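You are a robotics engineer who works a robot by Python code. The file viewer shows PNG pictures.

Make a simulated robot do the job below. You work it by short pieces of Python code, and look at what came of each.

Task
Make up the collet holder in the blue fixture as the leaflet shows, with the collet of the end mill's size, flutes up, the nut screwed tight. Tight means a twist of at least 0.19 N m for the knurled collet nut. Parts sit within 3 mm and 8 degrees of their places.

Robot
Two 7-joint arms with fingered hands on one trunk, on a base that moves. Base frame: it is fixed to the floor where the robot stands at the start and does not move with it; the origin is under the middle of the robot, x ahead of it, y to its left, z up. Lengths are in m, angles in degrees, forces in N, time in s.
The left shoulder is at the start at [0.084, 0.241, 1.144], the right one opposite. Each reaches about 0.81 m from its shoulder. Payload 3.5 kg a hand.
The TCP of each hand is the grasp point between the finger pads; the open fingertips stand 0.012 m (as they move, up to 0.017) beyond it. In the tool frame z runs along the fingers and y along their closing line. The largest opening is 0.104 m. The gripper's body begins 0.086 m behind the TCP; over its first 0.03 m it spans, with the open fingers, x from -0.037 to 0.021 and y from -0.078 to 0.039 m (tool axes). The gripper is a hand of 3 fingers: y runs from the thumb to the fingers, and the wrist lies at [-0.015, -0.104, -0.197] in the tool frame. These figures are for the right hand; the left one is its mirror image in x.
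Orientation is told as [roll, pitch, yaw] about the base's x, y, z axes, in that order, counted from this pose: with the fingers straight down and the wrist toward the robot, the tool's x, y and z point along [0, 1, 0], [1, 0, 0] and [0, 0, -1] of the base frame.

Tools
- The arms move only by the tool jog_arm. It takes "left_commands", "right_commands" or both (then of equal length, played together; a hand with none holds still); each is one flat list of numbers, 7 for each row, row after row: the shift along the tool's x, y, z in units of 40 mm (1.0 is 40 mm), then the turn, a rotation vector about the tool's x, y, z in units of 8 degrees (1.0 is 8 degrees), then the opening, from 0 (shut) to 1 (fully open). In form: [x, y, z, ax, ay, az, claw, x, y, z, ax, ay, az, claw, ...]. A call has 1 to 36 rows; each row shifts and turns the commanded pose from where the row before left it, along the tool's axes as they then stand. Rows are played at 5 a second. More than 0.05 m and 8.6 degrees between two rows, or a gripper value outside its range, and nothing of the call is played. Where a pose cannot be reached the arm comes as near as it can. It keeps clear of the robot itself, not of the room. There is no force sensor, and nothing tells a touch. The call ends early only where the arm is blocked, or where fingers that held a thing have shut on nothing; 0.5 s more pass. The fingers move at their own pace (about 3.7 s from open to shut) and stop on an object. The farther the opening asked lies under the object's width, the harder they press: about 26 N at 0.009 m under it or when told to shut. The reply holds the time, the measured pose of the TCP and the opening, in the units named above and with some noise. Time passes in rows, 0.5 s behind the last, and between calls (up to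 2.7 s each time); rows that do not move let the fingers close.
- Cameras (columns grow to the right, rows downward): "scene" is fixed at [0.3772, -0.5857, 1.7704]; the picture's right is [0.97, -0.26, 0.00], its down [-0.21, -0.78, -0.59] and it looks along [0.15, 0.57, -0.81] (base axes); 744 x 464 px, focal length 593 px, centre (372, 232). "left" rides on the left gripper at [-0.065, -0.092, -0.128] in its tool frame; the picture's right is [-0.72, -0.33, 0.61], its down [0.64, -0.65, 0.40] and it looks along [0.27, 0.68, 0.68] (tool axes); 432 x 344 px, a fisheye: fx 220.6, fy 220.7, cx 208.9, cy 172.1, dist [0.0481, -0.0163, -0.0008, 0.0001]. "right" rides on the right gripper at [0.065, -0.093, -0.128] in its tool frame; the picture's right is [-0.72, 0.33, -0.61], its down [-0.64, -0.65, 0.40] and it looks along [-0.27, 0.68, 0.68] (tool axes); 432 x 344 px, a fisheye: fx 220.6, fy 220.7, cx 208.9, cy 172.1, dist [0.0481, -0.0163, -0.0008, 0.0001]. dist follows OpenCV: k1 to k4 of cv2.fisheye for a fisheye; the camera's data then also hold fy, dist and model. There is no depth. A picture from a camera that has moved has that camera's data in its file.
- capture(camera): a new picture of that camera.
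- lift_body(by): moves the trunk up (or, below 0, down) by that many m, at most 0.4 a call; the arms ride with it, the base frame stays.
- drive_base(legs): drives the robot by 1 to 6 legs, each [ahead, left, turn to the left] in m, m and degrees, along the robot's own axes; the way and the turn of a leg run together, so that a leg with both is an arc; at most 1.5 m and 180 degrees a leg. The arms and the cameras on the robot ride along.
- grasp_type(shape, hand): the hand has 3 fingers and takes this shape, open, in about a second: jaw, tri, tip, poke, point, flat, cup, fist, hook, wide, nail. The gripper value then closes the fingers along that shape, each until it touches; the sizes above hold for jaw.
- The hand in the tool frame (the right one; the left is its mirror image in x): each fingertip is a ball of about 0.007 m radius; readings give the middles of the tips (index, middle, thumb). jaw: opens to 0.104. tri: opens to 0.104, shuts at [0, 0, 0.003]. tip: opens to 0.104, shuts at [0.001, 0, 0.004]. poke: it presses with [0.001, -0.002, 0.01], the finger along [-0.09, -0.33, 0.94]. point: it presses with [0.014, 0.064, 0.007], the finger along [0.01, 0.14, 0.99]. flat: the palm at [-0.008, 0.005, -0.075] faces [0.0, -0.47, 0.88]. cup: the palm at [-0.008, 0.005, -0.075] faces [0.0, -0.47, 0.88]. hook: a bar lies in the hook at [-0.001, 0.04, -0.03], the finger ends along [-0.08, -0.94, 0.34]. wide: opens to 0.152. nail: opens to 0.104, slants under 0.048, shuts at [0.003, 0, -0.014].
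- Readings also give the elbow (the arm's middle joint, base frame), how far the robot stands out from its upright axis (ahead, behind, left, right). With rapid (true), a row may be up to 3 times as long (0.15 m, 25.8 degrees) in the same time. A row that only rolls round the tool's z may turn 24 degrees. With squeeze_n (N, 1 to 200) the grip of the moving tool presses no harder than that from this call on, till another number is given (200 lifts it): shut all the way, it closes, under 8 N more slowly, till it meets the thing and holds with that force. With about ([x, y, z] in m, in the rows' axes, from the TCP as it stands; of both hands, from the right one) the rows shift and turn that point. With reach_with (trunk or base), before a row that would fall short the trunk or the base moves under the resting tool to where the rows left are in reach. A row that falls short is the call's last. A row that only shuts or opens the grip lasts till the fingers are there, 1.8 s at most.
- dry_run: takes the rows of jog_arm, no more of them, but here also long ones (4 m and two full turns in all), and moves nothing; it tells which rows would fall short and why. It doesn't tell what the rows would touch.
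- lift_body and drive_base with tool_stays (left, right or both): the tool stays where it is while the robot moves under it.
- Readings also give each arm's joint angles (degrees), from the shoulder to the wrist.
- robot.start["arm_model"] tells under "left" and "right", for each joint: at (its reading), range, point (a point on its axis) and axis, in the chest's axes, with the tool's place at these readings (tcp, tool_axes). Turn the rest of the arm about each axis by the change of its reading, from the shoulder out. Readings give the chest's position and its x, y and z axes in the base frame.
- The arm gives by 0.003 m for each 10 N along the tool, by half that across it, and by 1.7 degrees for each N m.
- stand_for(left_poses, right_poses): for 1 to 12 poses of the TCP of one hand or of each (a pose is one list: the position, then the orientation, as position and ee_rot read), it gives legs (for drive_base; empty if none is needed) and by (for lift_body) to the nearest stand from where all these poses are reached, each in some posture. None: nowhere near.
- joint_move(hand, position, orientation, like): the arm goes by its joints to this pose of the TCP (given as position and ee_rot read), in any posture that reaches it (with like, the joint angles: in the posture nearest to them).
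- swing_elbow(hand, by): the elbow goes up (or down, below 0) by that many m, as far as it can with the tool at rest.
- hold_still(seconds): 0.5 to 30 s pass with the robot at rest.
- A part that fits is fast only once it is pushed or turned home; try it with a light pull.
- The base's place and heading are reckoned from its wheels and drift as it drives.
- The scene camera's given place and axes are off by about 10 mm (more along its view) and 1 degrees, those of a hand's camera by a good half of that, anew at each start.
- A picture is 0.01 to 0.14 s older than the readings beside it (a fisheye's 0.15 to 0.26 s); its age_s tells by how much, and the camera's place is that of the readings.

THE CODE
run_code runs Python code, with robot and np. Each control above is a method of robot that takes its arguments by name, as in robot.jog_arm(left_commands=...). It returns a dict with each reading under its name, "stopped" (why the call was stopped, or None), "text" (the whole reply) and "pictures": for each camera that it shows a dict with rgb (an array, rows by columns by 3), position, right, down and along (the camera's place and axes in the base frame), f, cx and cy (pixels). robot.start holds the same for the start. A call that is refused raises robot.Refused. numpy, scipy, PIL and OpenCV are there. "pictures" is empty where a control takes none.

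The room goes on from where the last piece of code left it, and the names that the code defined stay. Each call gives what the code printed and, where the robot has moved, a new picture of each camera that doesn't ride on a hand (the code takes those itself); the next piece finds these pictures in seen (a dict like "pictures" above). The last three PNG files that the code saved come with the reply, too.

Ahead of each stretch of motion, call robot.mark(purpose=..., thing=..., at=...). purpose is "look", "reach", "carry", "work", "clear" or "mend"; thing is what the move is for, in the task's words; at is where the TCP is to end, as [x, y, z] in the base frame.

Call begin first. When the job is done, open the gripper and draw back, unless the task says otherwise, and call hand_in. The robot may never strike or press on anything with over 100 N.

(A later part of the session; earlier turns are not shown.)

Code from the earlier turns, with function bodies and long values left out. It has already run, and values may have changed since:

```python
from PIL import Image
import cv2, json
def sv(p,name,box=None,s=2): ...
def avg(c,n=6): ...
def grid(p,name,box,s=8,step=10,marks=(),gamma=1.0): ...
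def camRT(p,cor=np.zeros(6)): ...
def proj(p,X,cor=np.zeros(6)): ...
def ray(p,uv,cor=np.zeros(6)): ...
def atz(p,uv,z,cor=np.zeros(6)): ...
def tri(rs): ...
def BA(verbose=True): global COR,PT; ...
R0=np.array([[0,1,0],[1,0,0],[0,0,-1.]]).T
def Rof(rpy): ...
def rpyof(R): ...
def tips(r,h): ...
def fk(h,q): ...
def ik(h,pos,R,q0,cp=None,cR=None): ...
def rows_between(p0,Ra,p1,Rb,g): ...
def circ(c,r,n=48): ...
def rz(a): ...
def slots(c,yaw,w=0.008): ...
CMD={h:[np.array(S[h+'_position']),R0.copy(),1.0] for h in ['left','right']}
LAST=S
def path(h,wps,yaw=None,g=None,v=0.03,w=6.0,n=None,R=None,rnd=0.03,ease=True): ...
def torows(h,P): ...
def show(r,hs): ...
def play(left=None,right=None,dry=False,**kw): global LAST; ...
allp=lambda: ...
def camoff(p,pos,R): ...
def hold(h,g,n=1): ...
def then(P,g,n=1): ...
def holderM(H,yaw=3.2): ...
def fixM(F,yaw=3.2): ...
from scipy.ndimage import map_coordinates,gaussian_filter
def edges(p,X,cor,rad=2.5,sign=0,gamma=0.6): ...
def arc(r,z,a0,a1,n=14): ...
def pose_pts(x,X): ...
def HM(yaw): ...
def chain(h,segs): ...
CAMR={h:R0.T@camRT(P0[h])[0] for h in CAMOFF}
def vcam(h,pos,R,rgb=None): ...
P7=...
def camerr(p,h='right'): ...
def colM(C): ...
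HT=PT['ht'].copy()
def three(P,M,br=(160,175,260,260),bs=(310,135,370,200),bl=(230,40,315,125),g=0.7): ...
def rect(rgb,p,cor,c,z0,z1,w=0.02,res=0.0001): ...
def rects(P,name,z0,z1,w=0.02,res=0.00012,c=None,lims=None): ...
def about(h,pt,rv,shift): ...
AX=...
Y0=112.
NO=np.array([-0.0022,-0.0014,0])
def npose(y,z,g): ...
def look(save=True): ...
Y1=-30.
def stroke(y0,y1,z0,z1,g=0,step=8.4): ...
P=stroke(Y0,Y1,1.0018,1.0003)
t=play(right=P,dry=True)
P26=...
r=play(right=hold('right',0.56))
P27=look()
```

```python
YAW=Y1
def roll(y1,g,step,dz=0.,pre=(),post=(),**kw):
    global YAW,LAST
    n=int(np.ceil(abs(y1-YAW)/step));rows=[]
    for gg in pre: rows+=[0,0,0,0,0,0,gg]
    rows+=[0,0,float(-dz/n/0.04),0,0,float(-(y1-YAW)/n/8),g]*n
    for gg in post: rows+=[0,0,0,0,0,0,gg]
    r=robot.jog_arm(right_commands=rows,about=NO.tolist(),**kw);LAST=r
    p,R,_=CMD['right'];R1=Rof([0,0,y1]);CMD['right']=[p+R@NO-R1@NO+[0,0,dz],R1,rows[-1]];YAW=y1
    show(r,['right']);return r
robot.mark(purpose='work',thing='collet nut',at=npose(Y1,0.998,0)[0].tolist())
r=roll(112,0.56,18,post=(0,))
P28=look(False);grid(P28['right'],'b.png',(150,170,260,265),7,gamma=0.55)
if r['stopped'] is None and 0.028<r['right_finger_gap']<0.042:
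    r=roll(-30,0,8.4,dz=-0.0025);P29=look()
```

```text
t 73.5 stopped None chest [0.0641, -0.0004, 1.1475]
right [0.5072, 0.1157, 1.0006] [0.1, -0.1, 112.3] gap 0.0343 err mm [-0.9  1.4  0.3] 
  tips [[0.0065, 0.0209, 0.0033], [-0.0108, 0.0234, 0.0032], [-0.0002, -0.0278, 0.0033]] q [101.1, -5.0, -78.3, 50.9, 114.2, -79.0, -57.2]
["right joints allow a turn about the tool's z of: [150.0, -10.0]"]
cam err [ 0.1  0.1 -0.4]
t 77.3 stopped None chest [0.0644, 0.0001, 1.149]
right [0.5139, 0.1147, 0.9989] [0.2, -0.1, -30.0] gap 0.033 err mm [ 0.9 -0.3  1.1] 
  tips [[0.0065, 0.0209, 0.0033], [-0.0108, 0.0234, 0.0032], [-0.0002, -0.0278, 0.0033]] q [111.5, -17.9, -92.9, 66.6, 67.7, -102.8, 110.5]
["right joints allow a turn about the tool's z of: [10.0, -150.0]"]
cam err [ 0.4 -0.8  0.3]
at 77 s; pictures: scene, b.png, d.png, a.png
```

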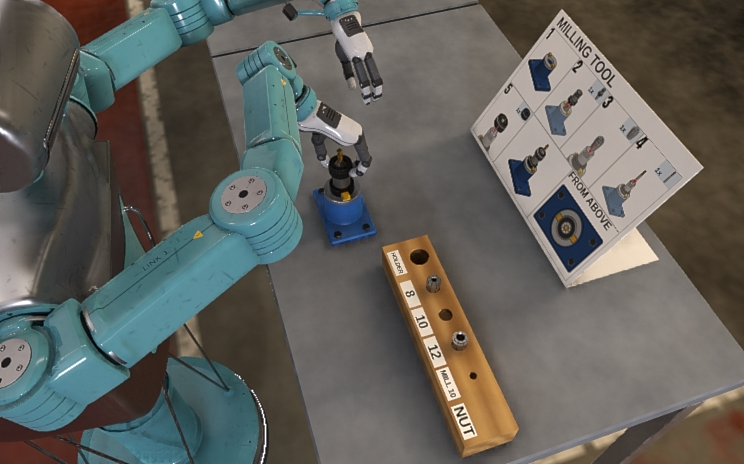

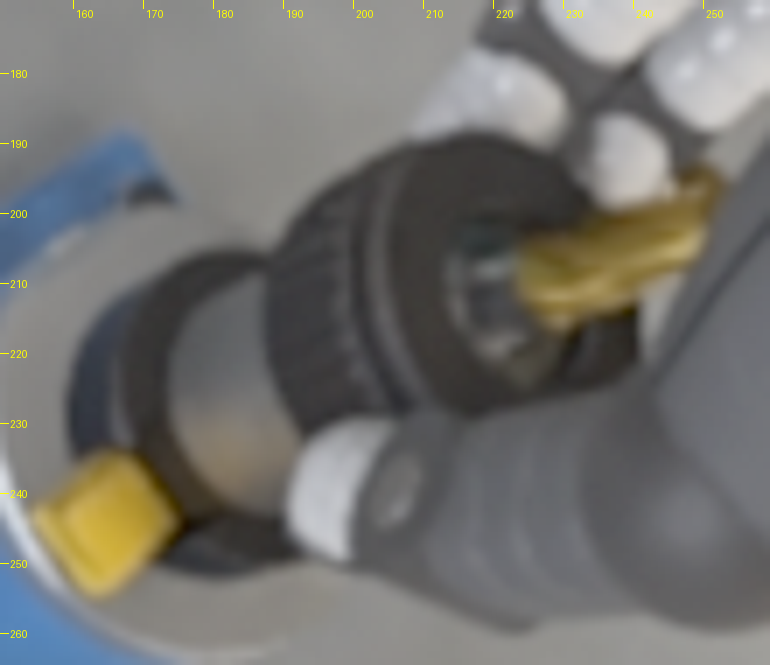

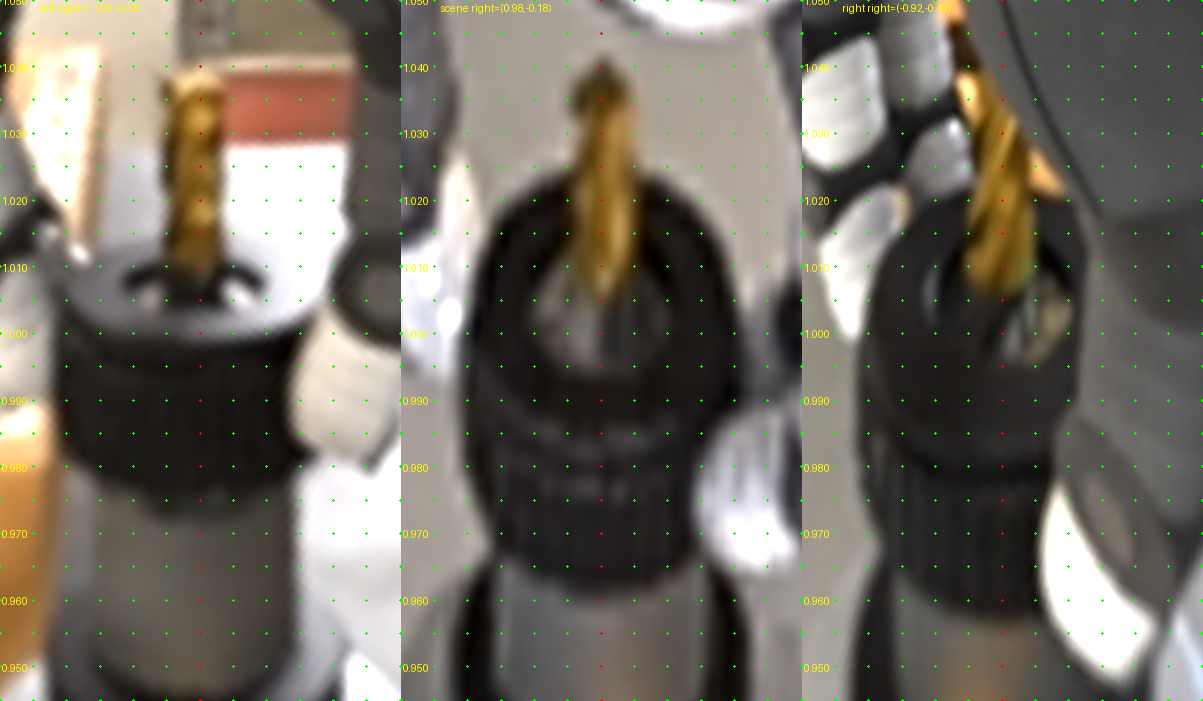

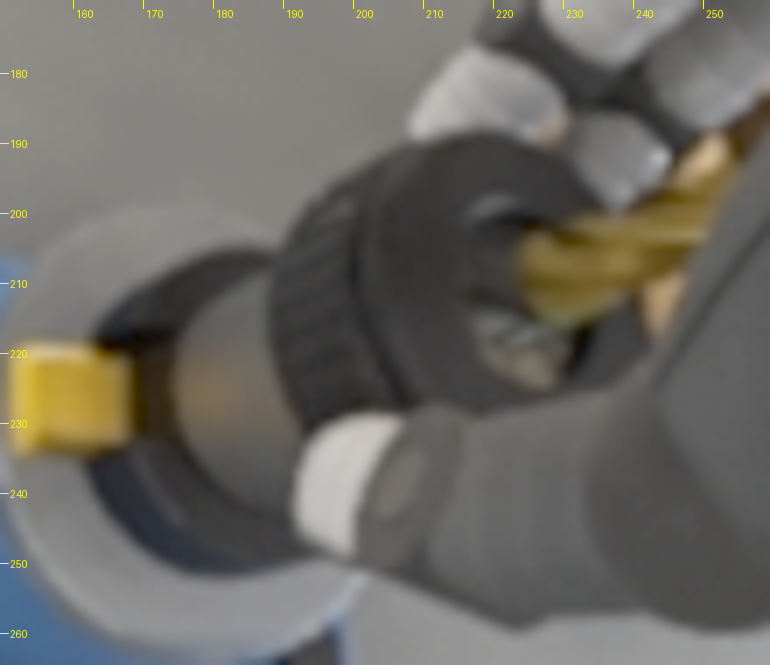

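```python
def nutz(P):
    out=[]
    for k,wins in (('left',[(0.994,1.002,-1),(0.942,0.950,-1)]),('scene',[(0.955,0.968,1),(0.935,0.946,-1)])):
        a,e,u,z=rect(P[k]['rgb'],P7['left'] if k=='left' else P[k],COR[k],HT,0.93,1.03,0.005,0.0001)
        pr=gaussian_filter(a.mean((1,2)),5);g=np.gradient(pr)
        for z0,z1,s in wins:
            m=(z>z0)&(z<z1);w=np.clip(s*g[m],0,None)**3;out.append(round(float((z[m]*w).sum()/w.sum()*1e3),2))
    return out,round(out[0]-out[1],2),round(out[2]-out[3],2)
for P in (P26,P27,P29):print(nutz(P))
def cycle(up=0.001,dn=-0.0018,**kw):
    global Pa,Pb
    r=roll(112,0.56,18,pre=(0.56,))if False else None
    global YAW,LAST
    n=8;rows=[0,0,-up/0.04,0,0,0,0.3]+[0,0,0,0,0,0,0.54]+[0,0,0,0,0,float(-(112-YAW)/n/8),0.54]*n+[0,0,0,0,0,0,0]
    r=robot.jog_arm(right_commands=rows,about=NO.tolist(),**kw)
    p,R,_=CMD['right'];R1=Rof([0,0,112]);CMD['right']=[p+R@NO-R1@NO+[0,0,up],R1,0];YAW=112;show(r,['right'])
    Pa=look(False);grid(Pa['right'],'b.png',(150,170,260,265),7,gamma=0.55)
    if r['stopped'] is None and 0.028<r['right_finger_gap']<0.042:
        r=roll(-30,0,8.4,dz=dn);Pb=look();print(nutz(Pb))
cycle();P30,P31=Pa,Pb
```

```text
([1000.0, 946.27, 962.35, 936.31], 53.73, 26.04)
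([999.62, 945.9, 962.34, 936.32], 53.72, 26.02)
([999.13, 945.84, 960.3, 936.12], 53.29, 24.18)
t 82.6 stopped None chest [0.0642, 0.0001, 1.1495]
right [0.5077, 0.1153, 0.9992] [-0.1, 0.1, 112.2] gap 0.033 err mm [-0.4  1.   0.4] 
  tips [[0.0064, 0.0218, 0.0035], [-0.0107, 0.0209, 0.003], [-0.0002, -0.0278, 0.0033]] q [101.2, -4.8, -78.9, 51.3, 114.4, -78.4, -57.1]
["right joints allow a turn about the tool's z of: [150.0, -10.0]"]
cam err [0.1 0.6 0.7]
t 86.5 stopped None chest [0.0633, 0.0, 1.149]
right [0.5131, 0.114, 0.9976] [0.1, -0.3, -29.8] gap 0.0319 err mm [ 0.1 -1.   0.6] 
  tips [[0.0064, 0.0218, 0.0035], [-0.0107, 0.0209, 0.003], [-0.0002, -0.0278, 0.0033]] q [111.8, -17.9, -93.6, 66.5, 68.4, -102.3, 110.6]
["right joints allow a turn about the tool's z of: [10.0, -150.0]"]
cam err [-0.2 -0.8  1.1]
([997.77, 945.49, 961.38, 936.57], 52.28, 24.81)
at 87 s; pictures: scene, b.png, d.png, a.png
```

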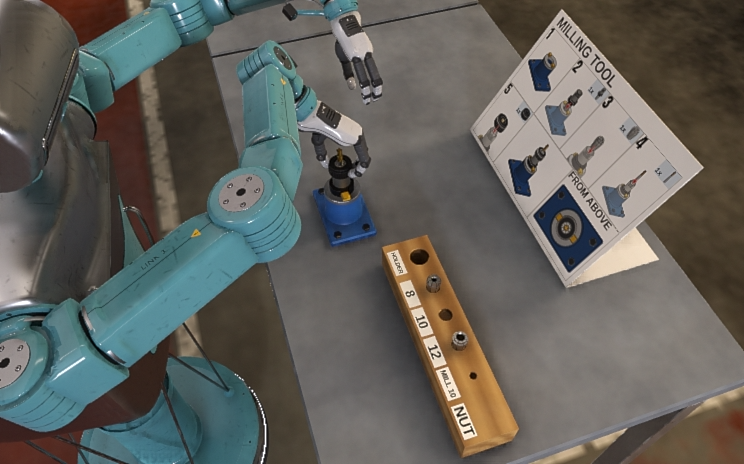

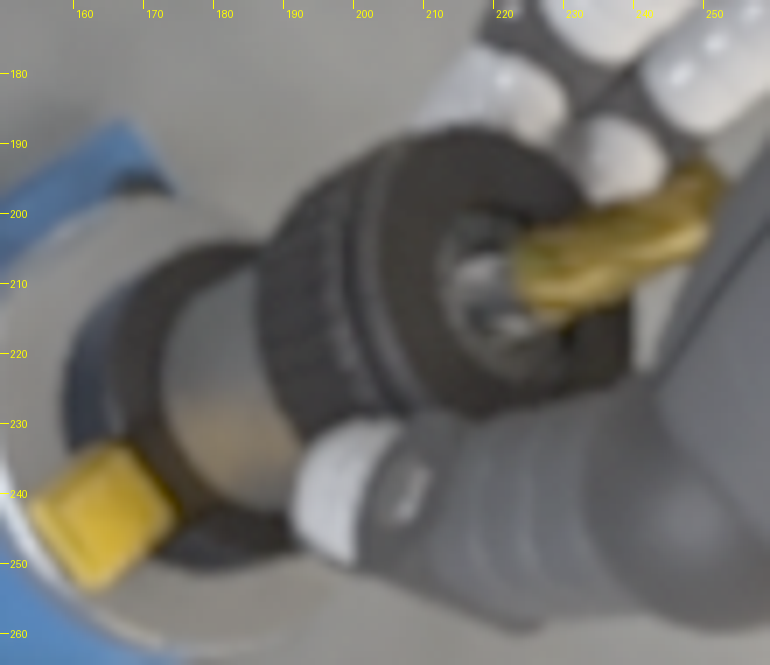

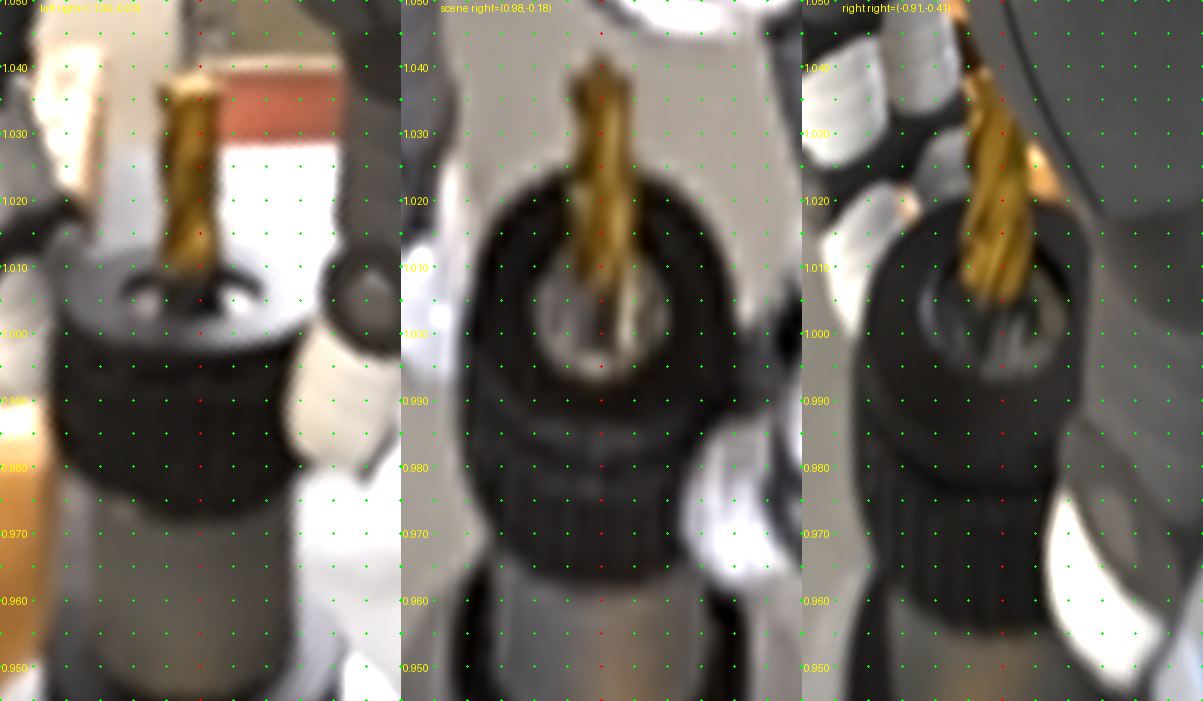

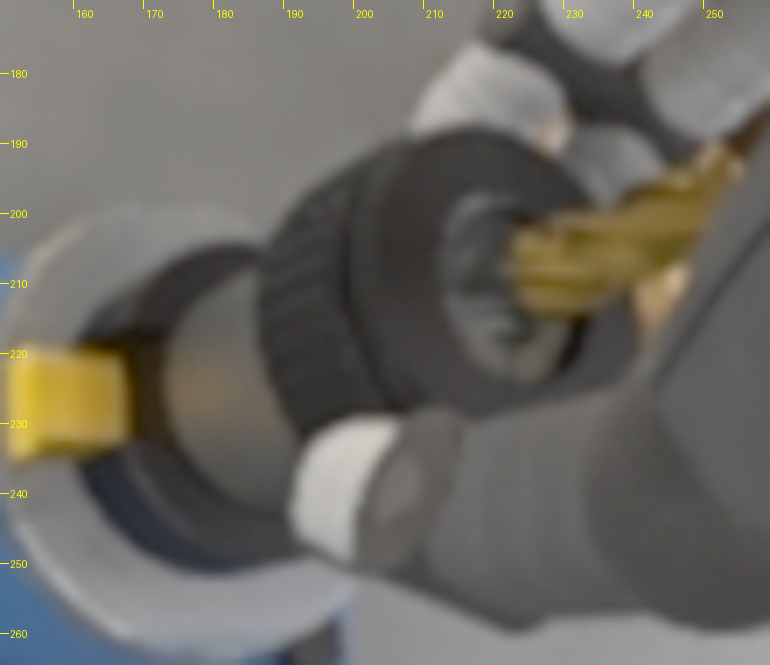

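```python
cycle(up=-0.0003,dn=-0.001);P32,P33=Pa,Pb
```

```text
t 91.5 stopped None chest [0.0639, 0.0007, 1.1469]
right [0.506, 0.1148, 0.9973] [0.1, -0.2, 112.1] gap 0.0342 err mm [-2.1  0.5  0.6] 
  tips [[0.0064, 0.0218, 0.0035], [-0.0111, 0.0233, 0.0039], [0.001, -0.0281, 0.0024]] q [101.3, -4.4, -79.4, 52.0, 115.2, -77.9, -57.0]
["right joints allow a turn about the tool's z of: [150.0, -10.0]"]
cam err [-0.6  0.5  1. ]
t 95.3 stopped None chest [0.0642, 0.0008, 1.1466]
right [0.513, 0.1149, 0.9961] [0.2, -0.2, -29.7] gap 0.0327 err mm [-0.  -0.1  0.4] 
  tips [[0.0064, 0.0218, 0.0035], [-0.011, 0.0219, 0.0038], [0.0003, -0.0282, 0.0032]] q [111.8, -17.9, -93.6, 66.6, 68.3, -102.1, 110.5]
["right joints allow a turn about the tool's z of: [10.0, -150.0]"]
cam err [ 0.  -0.9  0.4]
([998.0, 946.24, 959.26, 935.9], 51.76, 23.36)
at 95 s; pictures: scene, b.png, d.png, a.png
```

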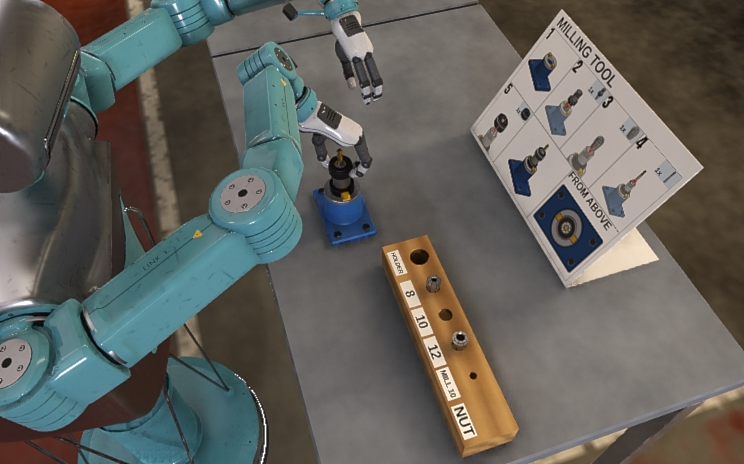

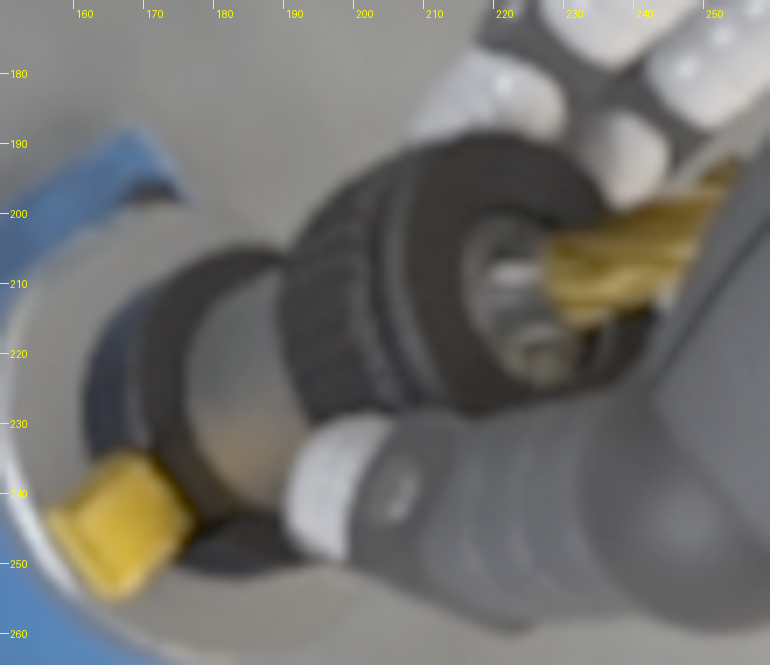

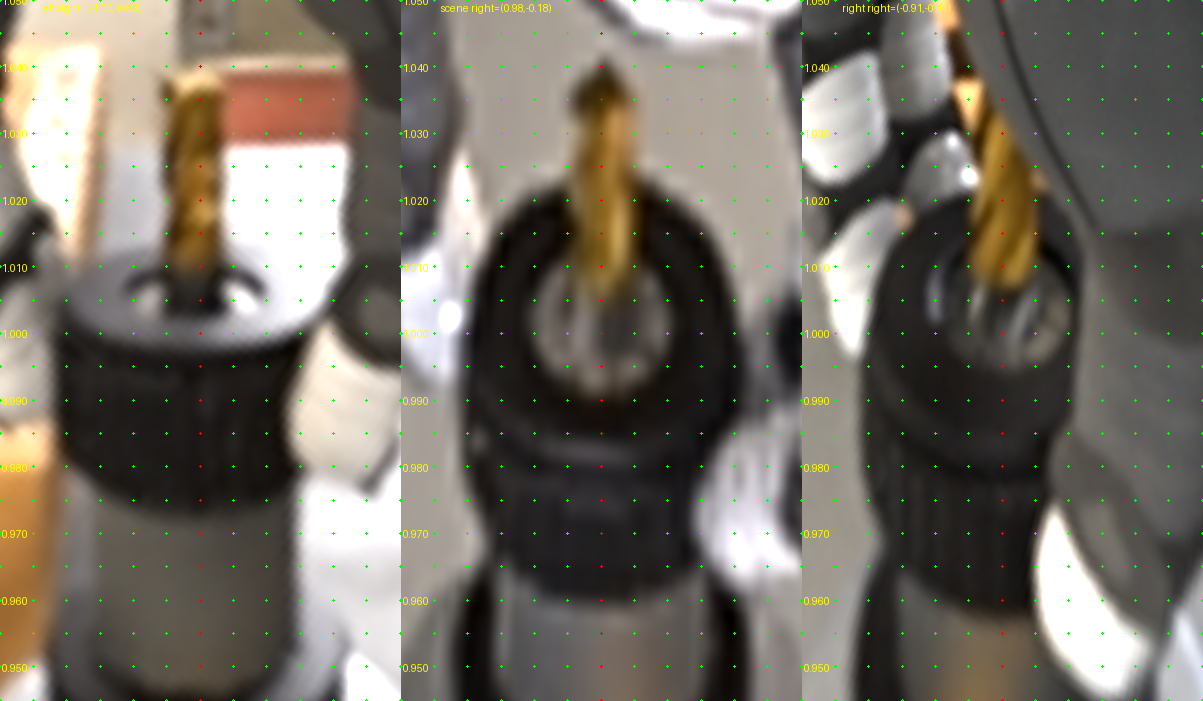

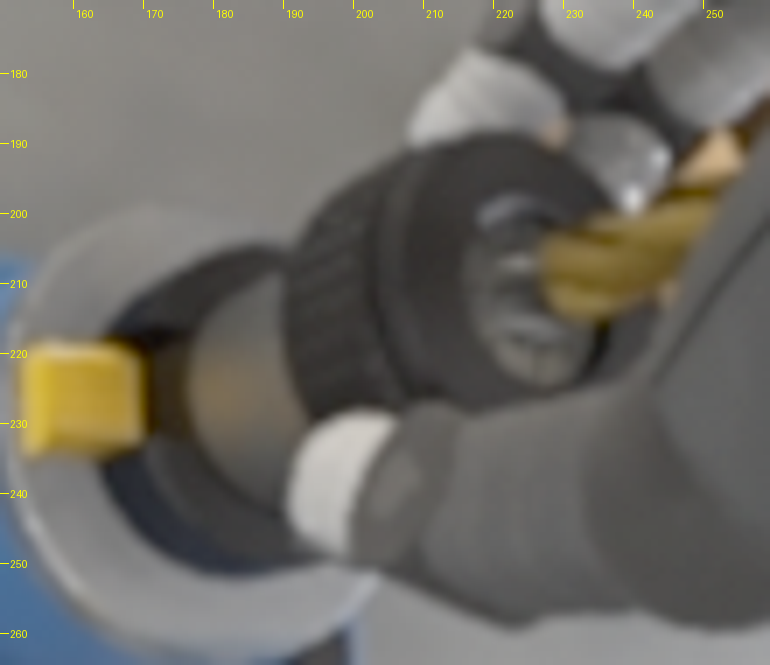

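```python
def camyaw(P):
    R=camRT(P['right'])[0]@CAMR['right'].T;return np.round(rpyof(R),2)
cycle(up=0.0004,dn=-0.001);P34,P35=Pa,Pb
for P in (P26,P27,P28,P29,P30,P31,P32,P33,P34,P35):print(camyaw(P))
```

```text
t 100.6 stopped None chest [0.0637, 0.0008, 1.1469]
right [0.5066, 0.1146, 0.9967] [-0.2, -0.2, 112.1] gap 0.0312 err mm [-1.5  0.3  0.6] 
  tips [[0.0059, 0.0198, 0.0036], [-0.0117, 0.0206, 0.0042], [0.0005, -0.0296, 0.0031]] q [101.0, -4.2, -79.3, 52.5, 114.7, -77.6, -56.9]
["right joints allow a turn about the tool's z of: [150.0, -10.0]"]
cam err [-1.2 -0.4 -0.5]
t 104.4 stopped None chest [0.0641, 0.0007, 1.147]
right [0.5146, 0.1144, 0.9955] [0.0, -0.4, -29.9] gap 0.0308 err mm [ 1.6 -0.6  0.4] 
  tips [[0.0059, 0.0198, 0.0036], [-0.0117, 0.0206, 0.0042], [0.0005, -0.0296, 0.0031]] q [111.5, -17.9, -93.6, 66.6, 67.9, -102.2, 110.6]
["right joints allow a turn about the tool's z of: [10.0, -150.0]"]
cam err [ 1.8 -2.1  0.3]
([997.8, 946.65, 959.02, 935.98], 51.15, 23.04)
[  0.18   0.12 -30.01]
[  0.12   0.   -29.9 ]
[  0.33  -0.05 112.22]
[  0.26  -0.19 -29.95]
[  0.15   0.1  112.08]
[  0.18  -0.2  -29.8 ]
[  0.32  -0.19 112.02]
[  0.28  -0.22 -29.66]
[ -0.1   -0.1  112.24]
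[  0.29  -0.29 -29.9 ]
at 104 s; pictures: scene, b.png, d.png, a.png
```

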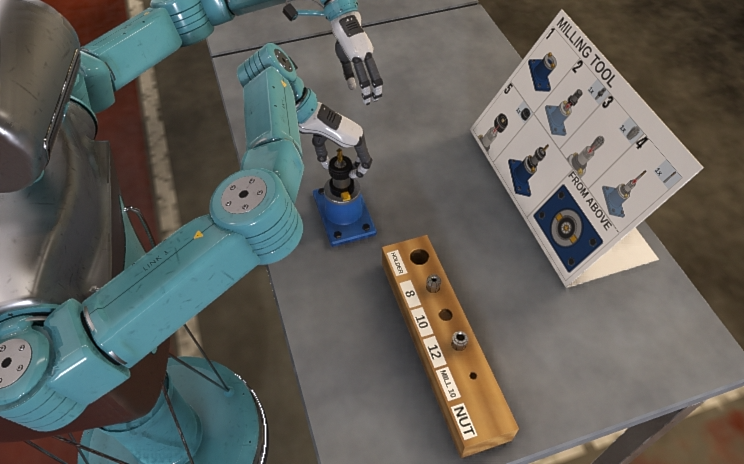

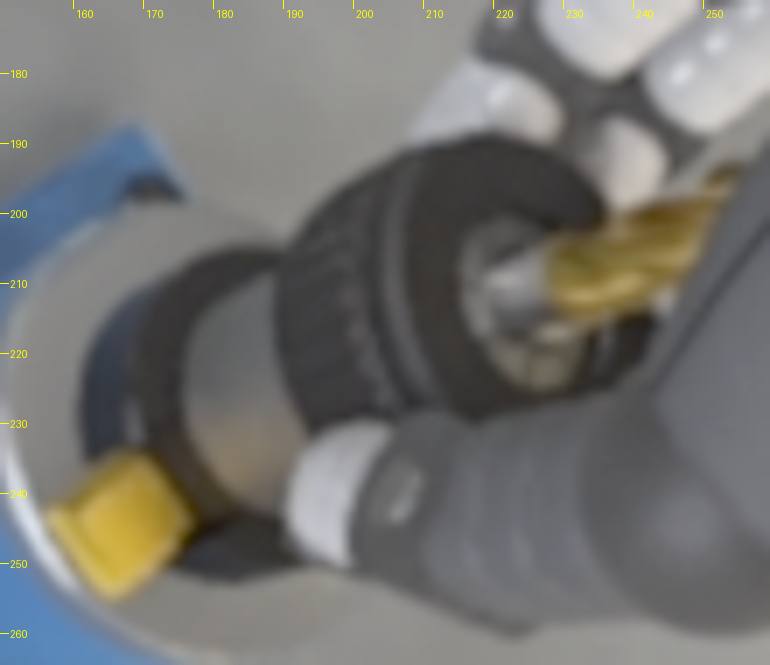

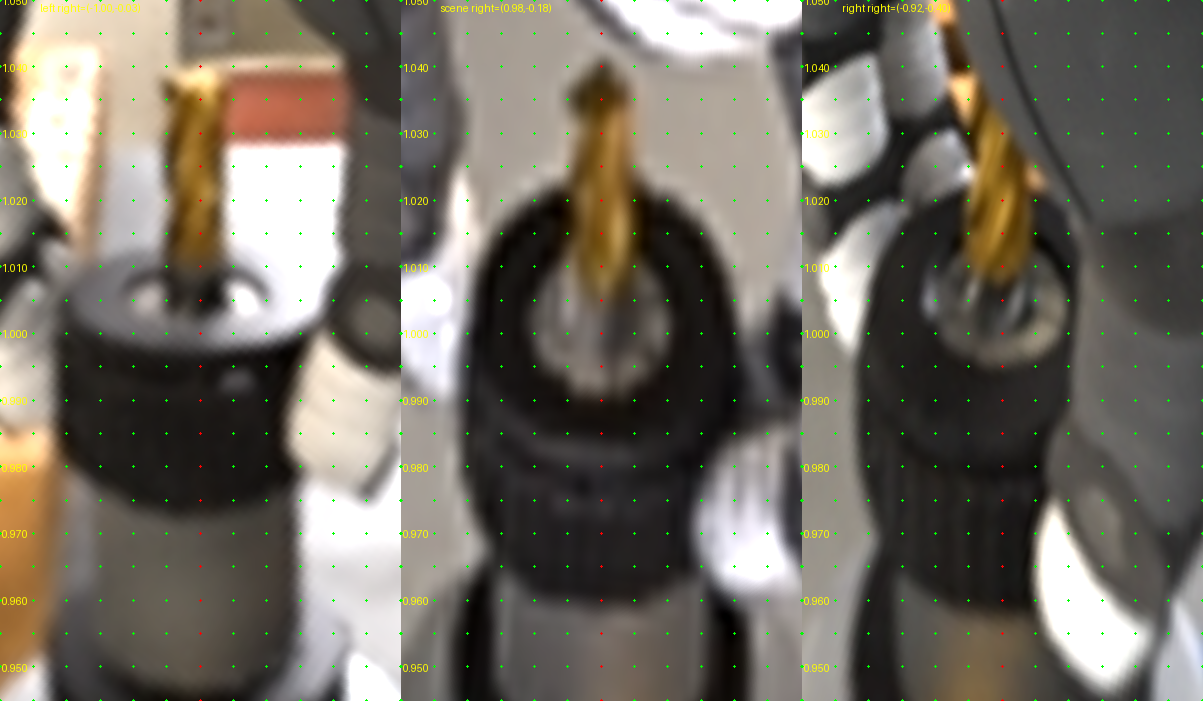

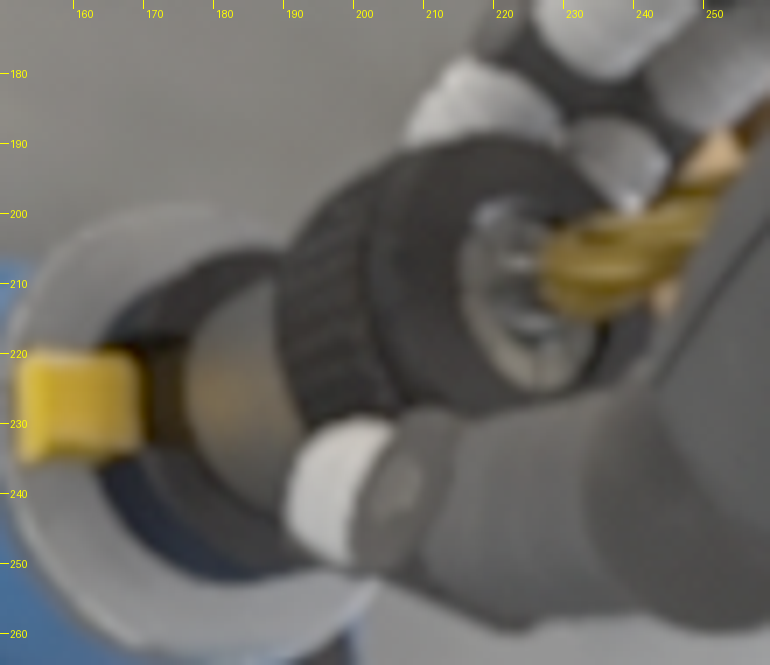

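```python
cycle(up=0.0002,dn=-0.0007);P36,P37=Pa,Pb
print(camyaw(Pa),camyaw(Pb))
```

```text
t 109.6 stopped None chest [0.0643, 0.0009, 1.149]
right [0.5062, 0.1141, 0.9947] [0.1, 0.1, 112.4] gap 0.035 err mm [-1.9 -0.2 -0.6] 
  tips [[0.0061, 0.0208, 0.0024], [-0.0114, 0.0224, 0.0041], [0.0005, -0.0296, 0.0031]] q [100.8, -4.7, -79.2, 51.7, 114.5, -78.2, -57.4]
["right joints allow a turn about the tool's z of: [150.0, -10.0]"]
cam err [-0.8  2.  -0.3]
t 113.5 stopped None chest [0.0647, 0.0005, 1.1488]
right [0.5131, 0.1146, 0.9954] [0.1, -0.3, -29.9] gap 0.0331 err mm [ 0.1 -0.4  0.8] 
  tips [[0.0067, 0.0212, 0.0036], [-0.0109, 0.0221, 0.0037], [-0.0013, -0.0293, 0.0034]] q [111.8, -18.0, -94.2, 66.6, 68.6, -101.7, 111.0]
["right joints allow a turn about the tool's z of: [10.0, -150.0]"]
cam err [ 0.7 -0.7  0.7]
([996.84, 946.37, 958.92, 936.25], 50.47, 22.67)
[  0.16   0.05 112.43] [  0.28  -0.35 -29.8 ]
at 114 s; pictures: scene, b.png, d.png, a.png
```

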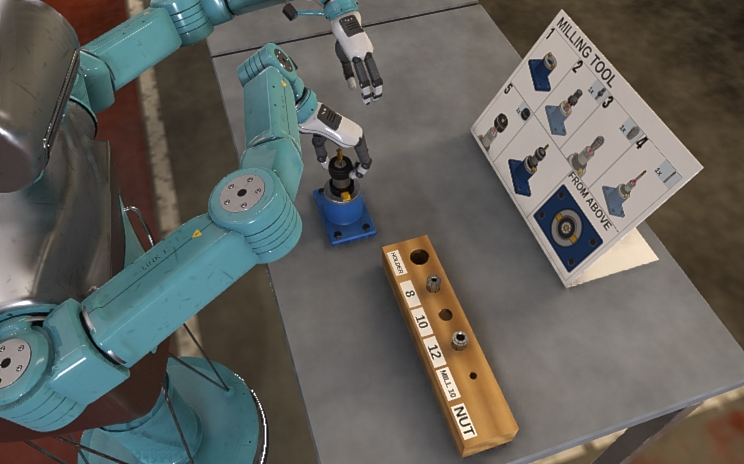

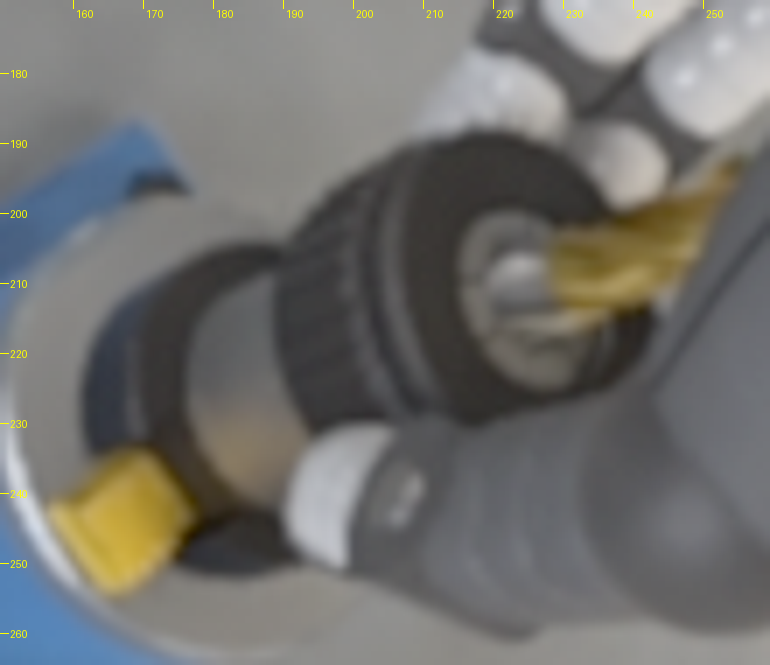

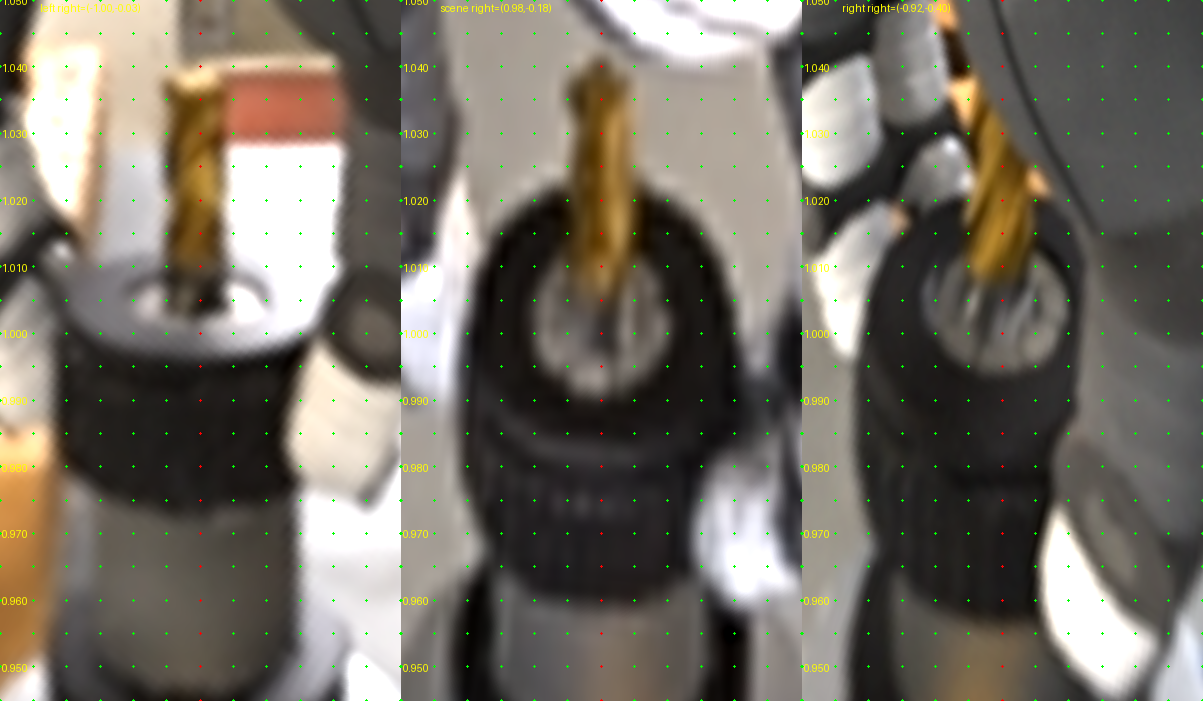

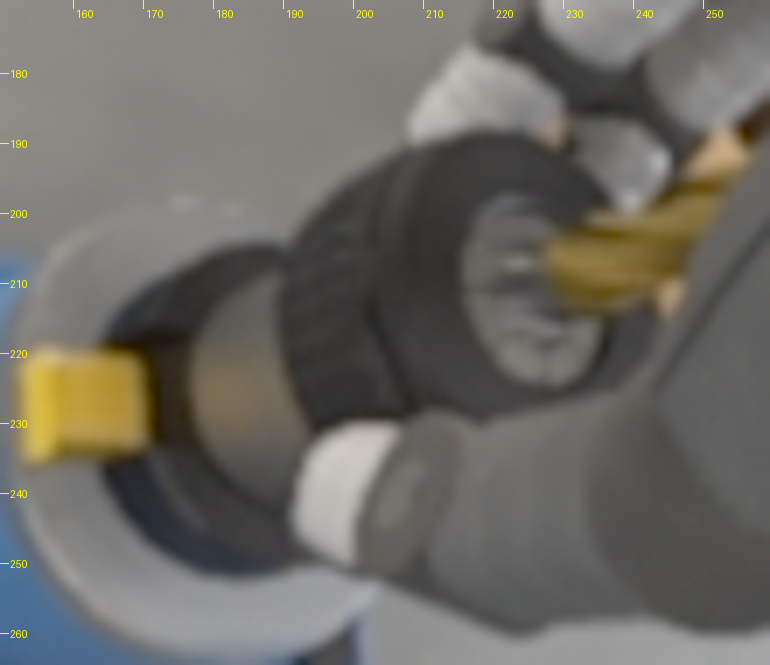

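```python
def regrip(y=112,up=0.,**kw):
    global YAW
    n=int(np.ceil((y-YAW)/18));rows=[0,0,-up/0.04,0,0,0,0.3]+[0,0,0,0,0,0,0.54]+[0,0,0,0,0,float(-(y-YAW)/n/8),0.54]*n+[0,0,0,0,0,0,0]
    r=robot.jog_arm(right_commands=rows,about=NO.tolist(),**kw)
    p,R,_=CMD['right'];R1=Rof([0,0,y]);CMD['right']=[p+R@NO-R1@NO+[0,0,up],R1,0];YAW=y;show(r,['right']);return r
def strip(Ps,name,box=(175,172,250,255),s=5):
    ims=[np.array(Image.fromarray((255*(np.clip(P['right']['rgb']/200.,0,1))**0.5).astype(np.uint8)).crop(box).resize(((box[2]-box[0])*s,(box[3]-box[1])*s),Image.BICUBIC)) for P in Ps]
    Image.fromarray(np.hstack(ims)).save(name)
def careful(ys=(62,12,-30)):
    global Ps
    Ps=[look(False)];print(camyaw(Ps[0]))
    for y in ys:
        r=roll(y,0,8.4,dz=-0.0002);Ps.append(look(False));lag=(camyaw(Ps[-1])[2]+r['right_ee_rot'][2])/2-y;print('LAG',round(lag,2),nutz(Ps[-1]))
        if lag>0.5 or r['stopped']:break
    strip(Ps,'a.png');rects(Ps[-1],'d.png',0.945,1.05,w=0.03,res=0.00015,lims=dict(left=(0,180),scene=(0,150),right=(0,130)))
r=regrip(up=0.0002);careful();Ps7=Ps
```

```text
t 118.6 stopped None chest [0.0646, 0.0002, 1.1471]
right [0.5055, 0.1153, 0.9953] [-0.1, 0.1, 112.2] gap 0.0344 err mm [-2.6  1.   0.5] 
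  tips [[0.0067, 0.0212, 0.0036], [-0.0109, 0.0221, 0.0037], [-0.0004, -0.0304, 0.0027]] q [100.7, -4.5, -78.5, 52.2, 113.8, -78.4, -56.8]
["right joints allow a turn about the tool's z of: [150.0, -10.0]"]
cam err [-1.8 -0.1  0.4]
[  0.11   0.09 112.4 ]
t 120.3 stopped None chest [0.0646, 0.0006, 1.1486]
right [0.508, 0.1163, 0.9951] [0.1, -0.1, 62.5] gap 0.0335 err mm [-1.4  0.2  0.5] 
  tips [[0.0067, 0.0212, 0.0036], [-0.0109, 0.0221, 0.0037], [0.0007, -0.0287, 0.003]] q [110.9, 6.7, -94.9, 84.1, 90.1, -51.7, 18.1]
["right joints allow a turn about the tool's z of: [100.0, -60.0]"]
cam err [0.2 0.4 0.1]
LAG 0.58 ([995.86, 946.44, 960.22, 942.01], 49.42, 18.21)
at 120 s; pictures: scene, a.png, d.png
```

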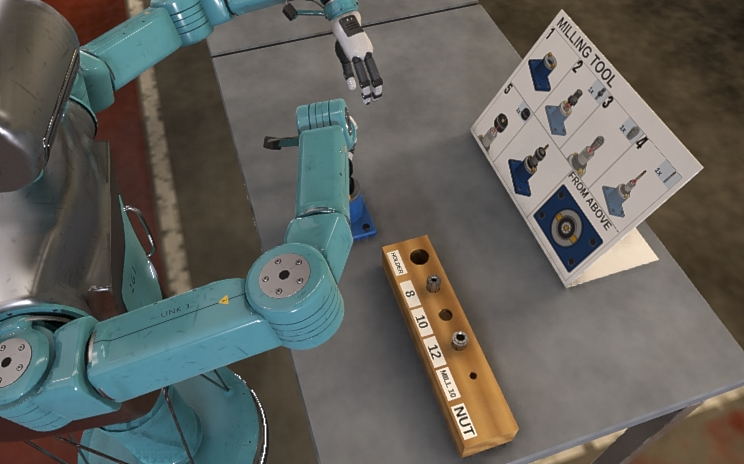

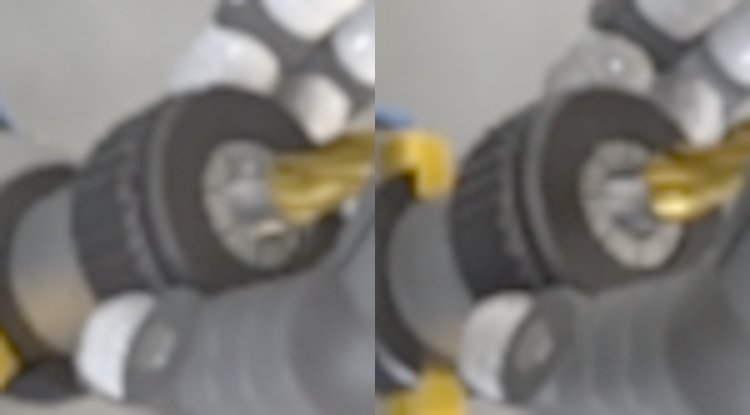

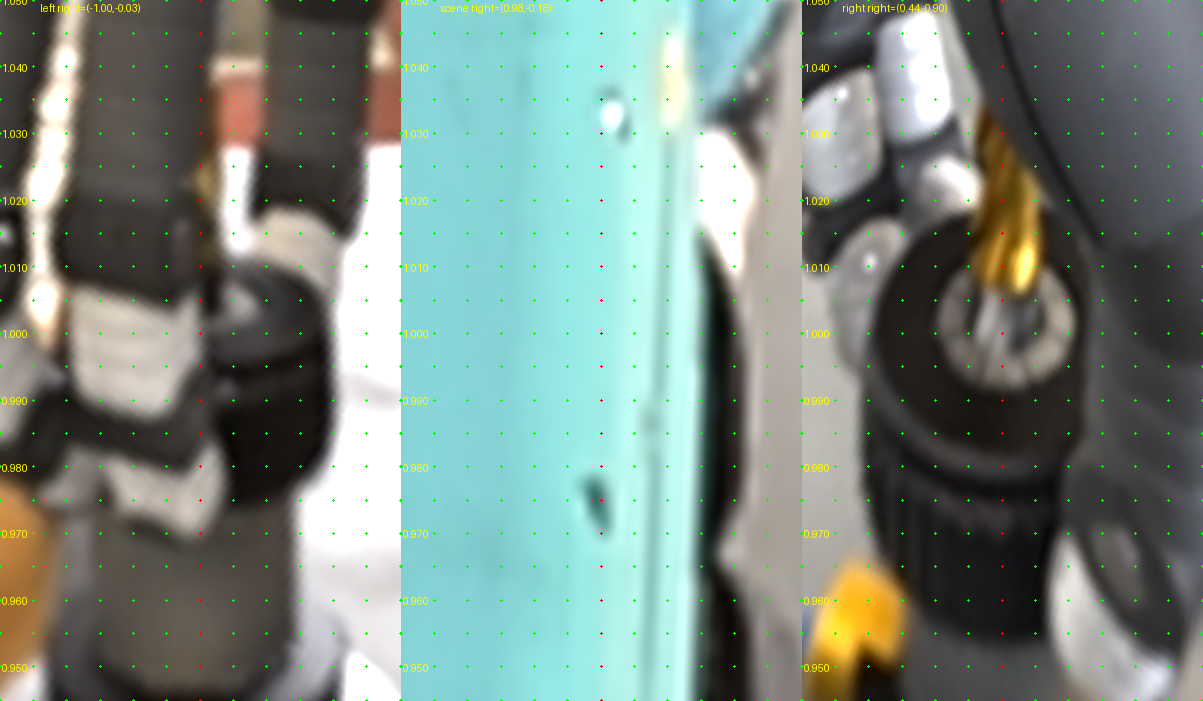

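```python
careful((20,));Ps7b=Ps
```

```text
cam err [0.2 0.4 0.1]
[ 0.17  0.02 62.65]
t 121.9 stopped None chest [0.0637, -0.0001, 1.1473]
right [0.5114, 0.1179, 0.995] [0.2, -0.1, 20.4] gap 0.0324 err mm [0.1 1.6 0.6] 
  tips [[0.0066, 0.0215, 0.0042], [-0.0107, 0.0206, 0.0039], [0.0014, -0.0291, 0.0021]] q [120.1, -1.3, -103.0, 88.4, 73.8, -65.1, 76.9]
["right joints allow a turn about the tool's z of: [60.0, -100.0]"]
cam err [ 1.2 -0.9 -0.7]
LAG 0.48 ([996.44, 946.35, 957.18, 935.88], 50.09, 21.3)
at 122 s; pictures: scene, a.png, d.png
```

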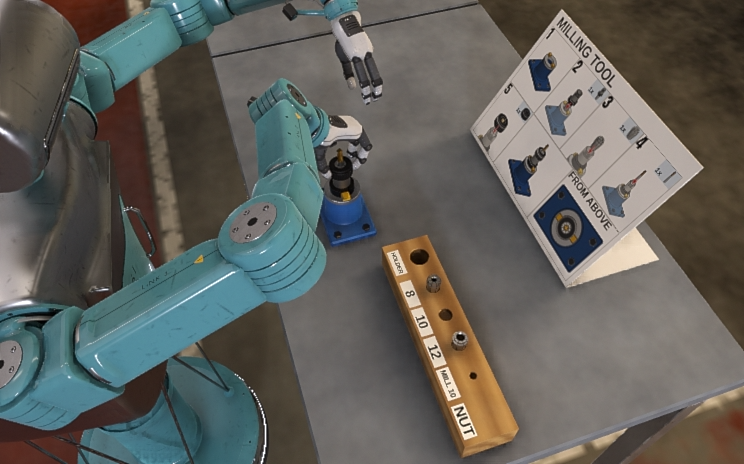

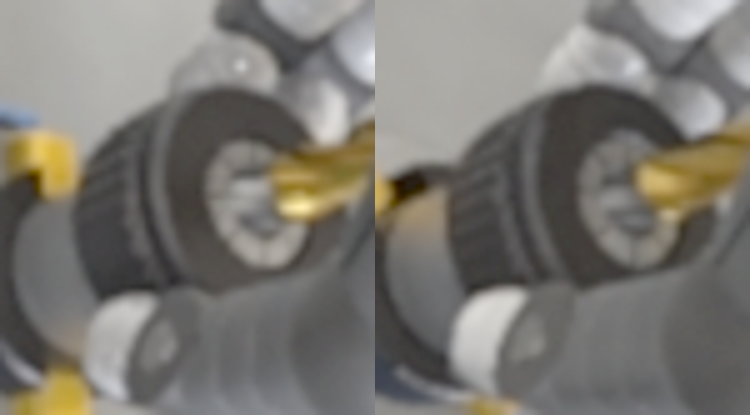

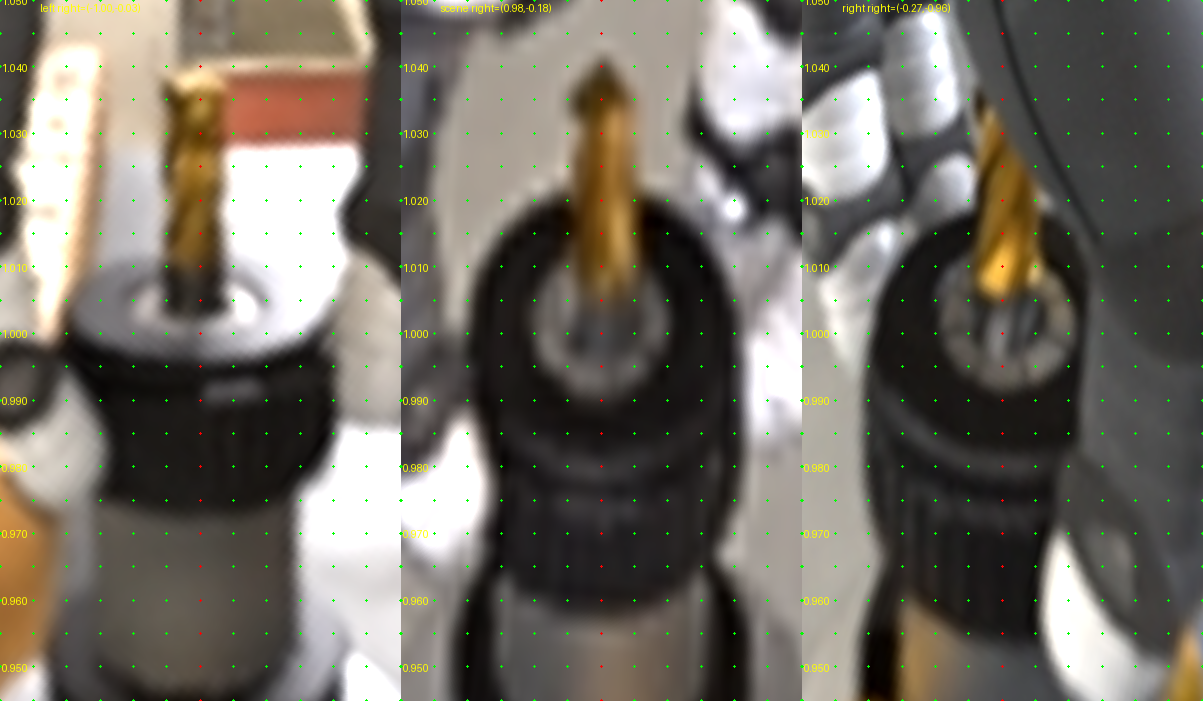

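```python
VC=vcam('right',[0,0,0],R0)
def unwrap(P,zc=0.009):
    c=R0@NO;a=np.radians(np.arange(80,181,0.2));z=np.arange(zc+0.002,zc-0.025,-0.0002)
    X=np.stack(np.broadcast_arrays(c[0]+0.021*np.cos(a)[None],c[1]+0.021*np.sin(a)[None],z[:,None]),-1)
    uv=proj(VC,X.reshape(-1,3),COR['right']).reshape(len(z),len(a),2).astype(np.float32)
    return cv2.remap(P['right']['rgb'].astype(np.float32).mean(2),uv[...,0],uv[...,1],cv2.INTER_CUBIC)
def kn(Pl,name='a.png'):
    ims=[]
    for P in Pl:
        U=unwrap(P);h=U-gaussian_filter(U,(0,25));ims+= [np.clip(128+h*22,0,255)[::1],np.zeros((3,U.shape[1]))]
        s=h[55:100].mean(0)[60:380];a=np.arange(80,181,0.2)[60:380];s=s*np.hanning(len(s))
        Ns=np.arange(24,70);A=np.array([np.sum(s*np.exp(-1j*n*np.radians(a-125))) for n in Ns]);i=np.abs(A).argmax();j=list(Ns).index(40)
        print(Ns[i],round(abs(A[i])),'phase deg of nut (N=40)',round(np.degrees(np.angle(A[j]))/40,1))
    Image.fromarray(np.vstack(ims).astype(np.uint8)).save(name)
kn([P34,P35,P36,P37,Ps7[0],Ps7[1],Ps7b[1]])
```

```text
31 95 phase deg of nut (N=40) 2.0
37 124 phase deg of nut (N=40) 0.3
31 98 phase deg of nut (N=40) -4.1
36 103 phase deg of nut (N=40) 1.8
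31 91 phase deg of nut (N=40) -4.3
35 118 phase deg of nut (N=40) 1.1
36 163 phase deg of nut (N=40) 4.3
at 122 s; pictures: a.png
```

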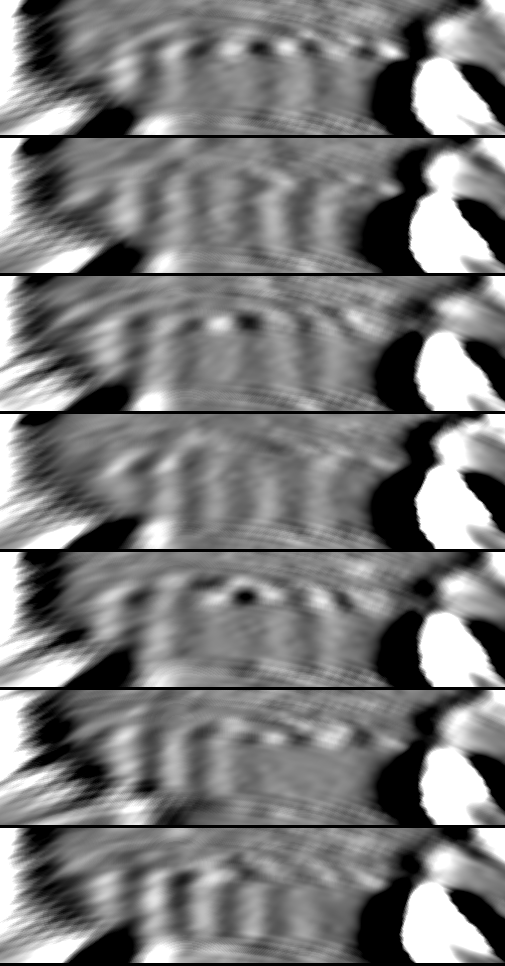

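```python
careful((-30,));Ps7c=Ps
kn([P37,Ps7[0],Ps7[1],Ps7b[1],Ps7c[1]],'b.png')
```

```text
cam err [ 1.2 -0.9 -0.7]
[ 0.21 -0.09 20.55]
t 123.5 stopped None chest [0.0637, 0.0, 1.1476]
right [0.514, 0.1149, 0.9949] [0.1, -0.2, -29.5] gap 0.0326 err mm [ 1.  -0.1  0.7] 
  tips [[0.0066, 0.0215, 0.0042], [-0.0119, 0.0217, 0.0037], [-0.0006, -0.0295, 0.0025]] q [110.5, -17.7, -92.7, 66.9, 66.6, -102.8, 110.2]
["right joints allow a turn about the tool's z of: [10.0, -150.0]"]
cam err [-0.1 -1.3  0.3]
LAG 0.5 ([996.4, 946.39, 957.11, 935.89], 50.01, 21.22)
36 103 phase deg of nut (N=40) 1.8
31 91 phase deg of nut (N=40) -4.3
35 118 phase deg of nut (N=40) 1.1
36 163 phase deg of nut (N=40) 4.3
36 118 phase deg of nut (N=40) 4.0
at 123 s; pictures: scene, a.png, d.png, b.png
```

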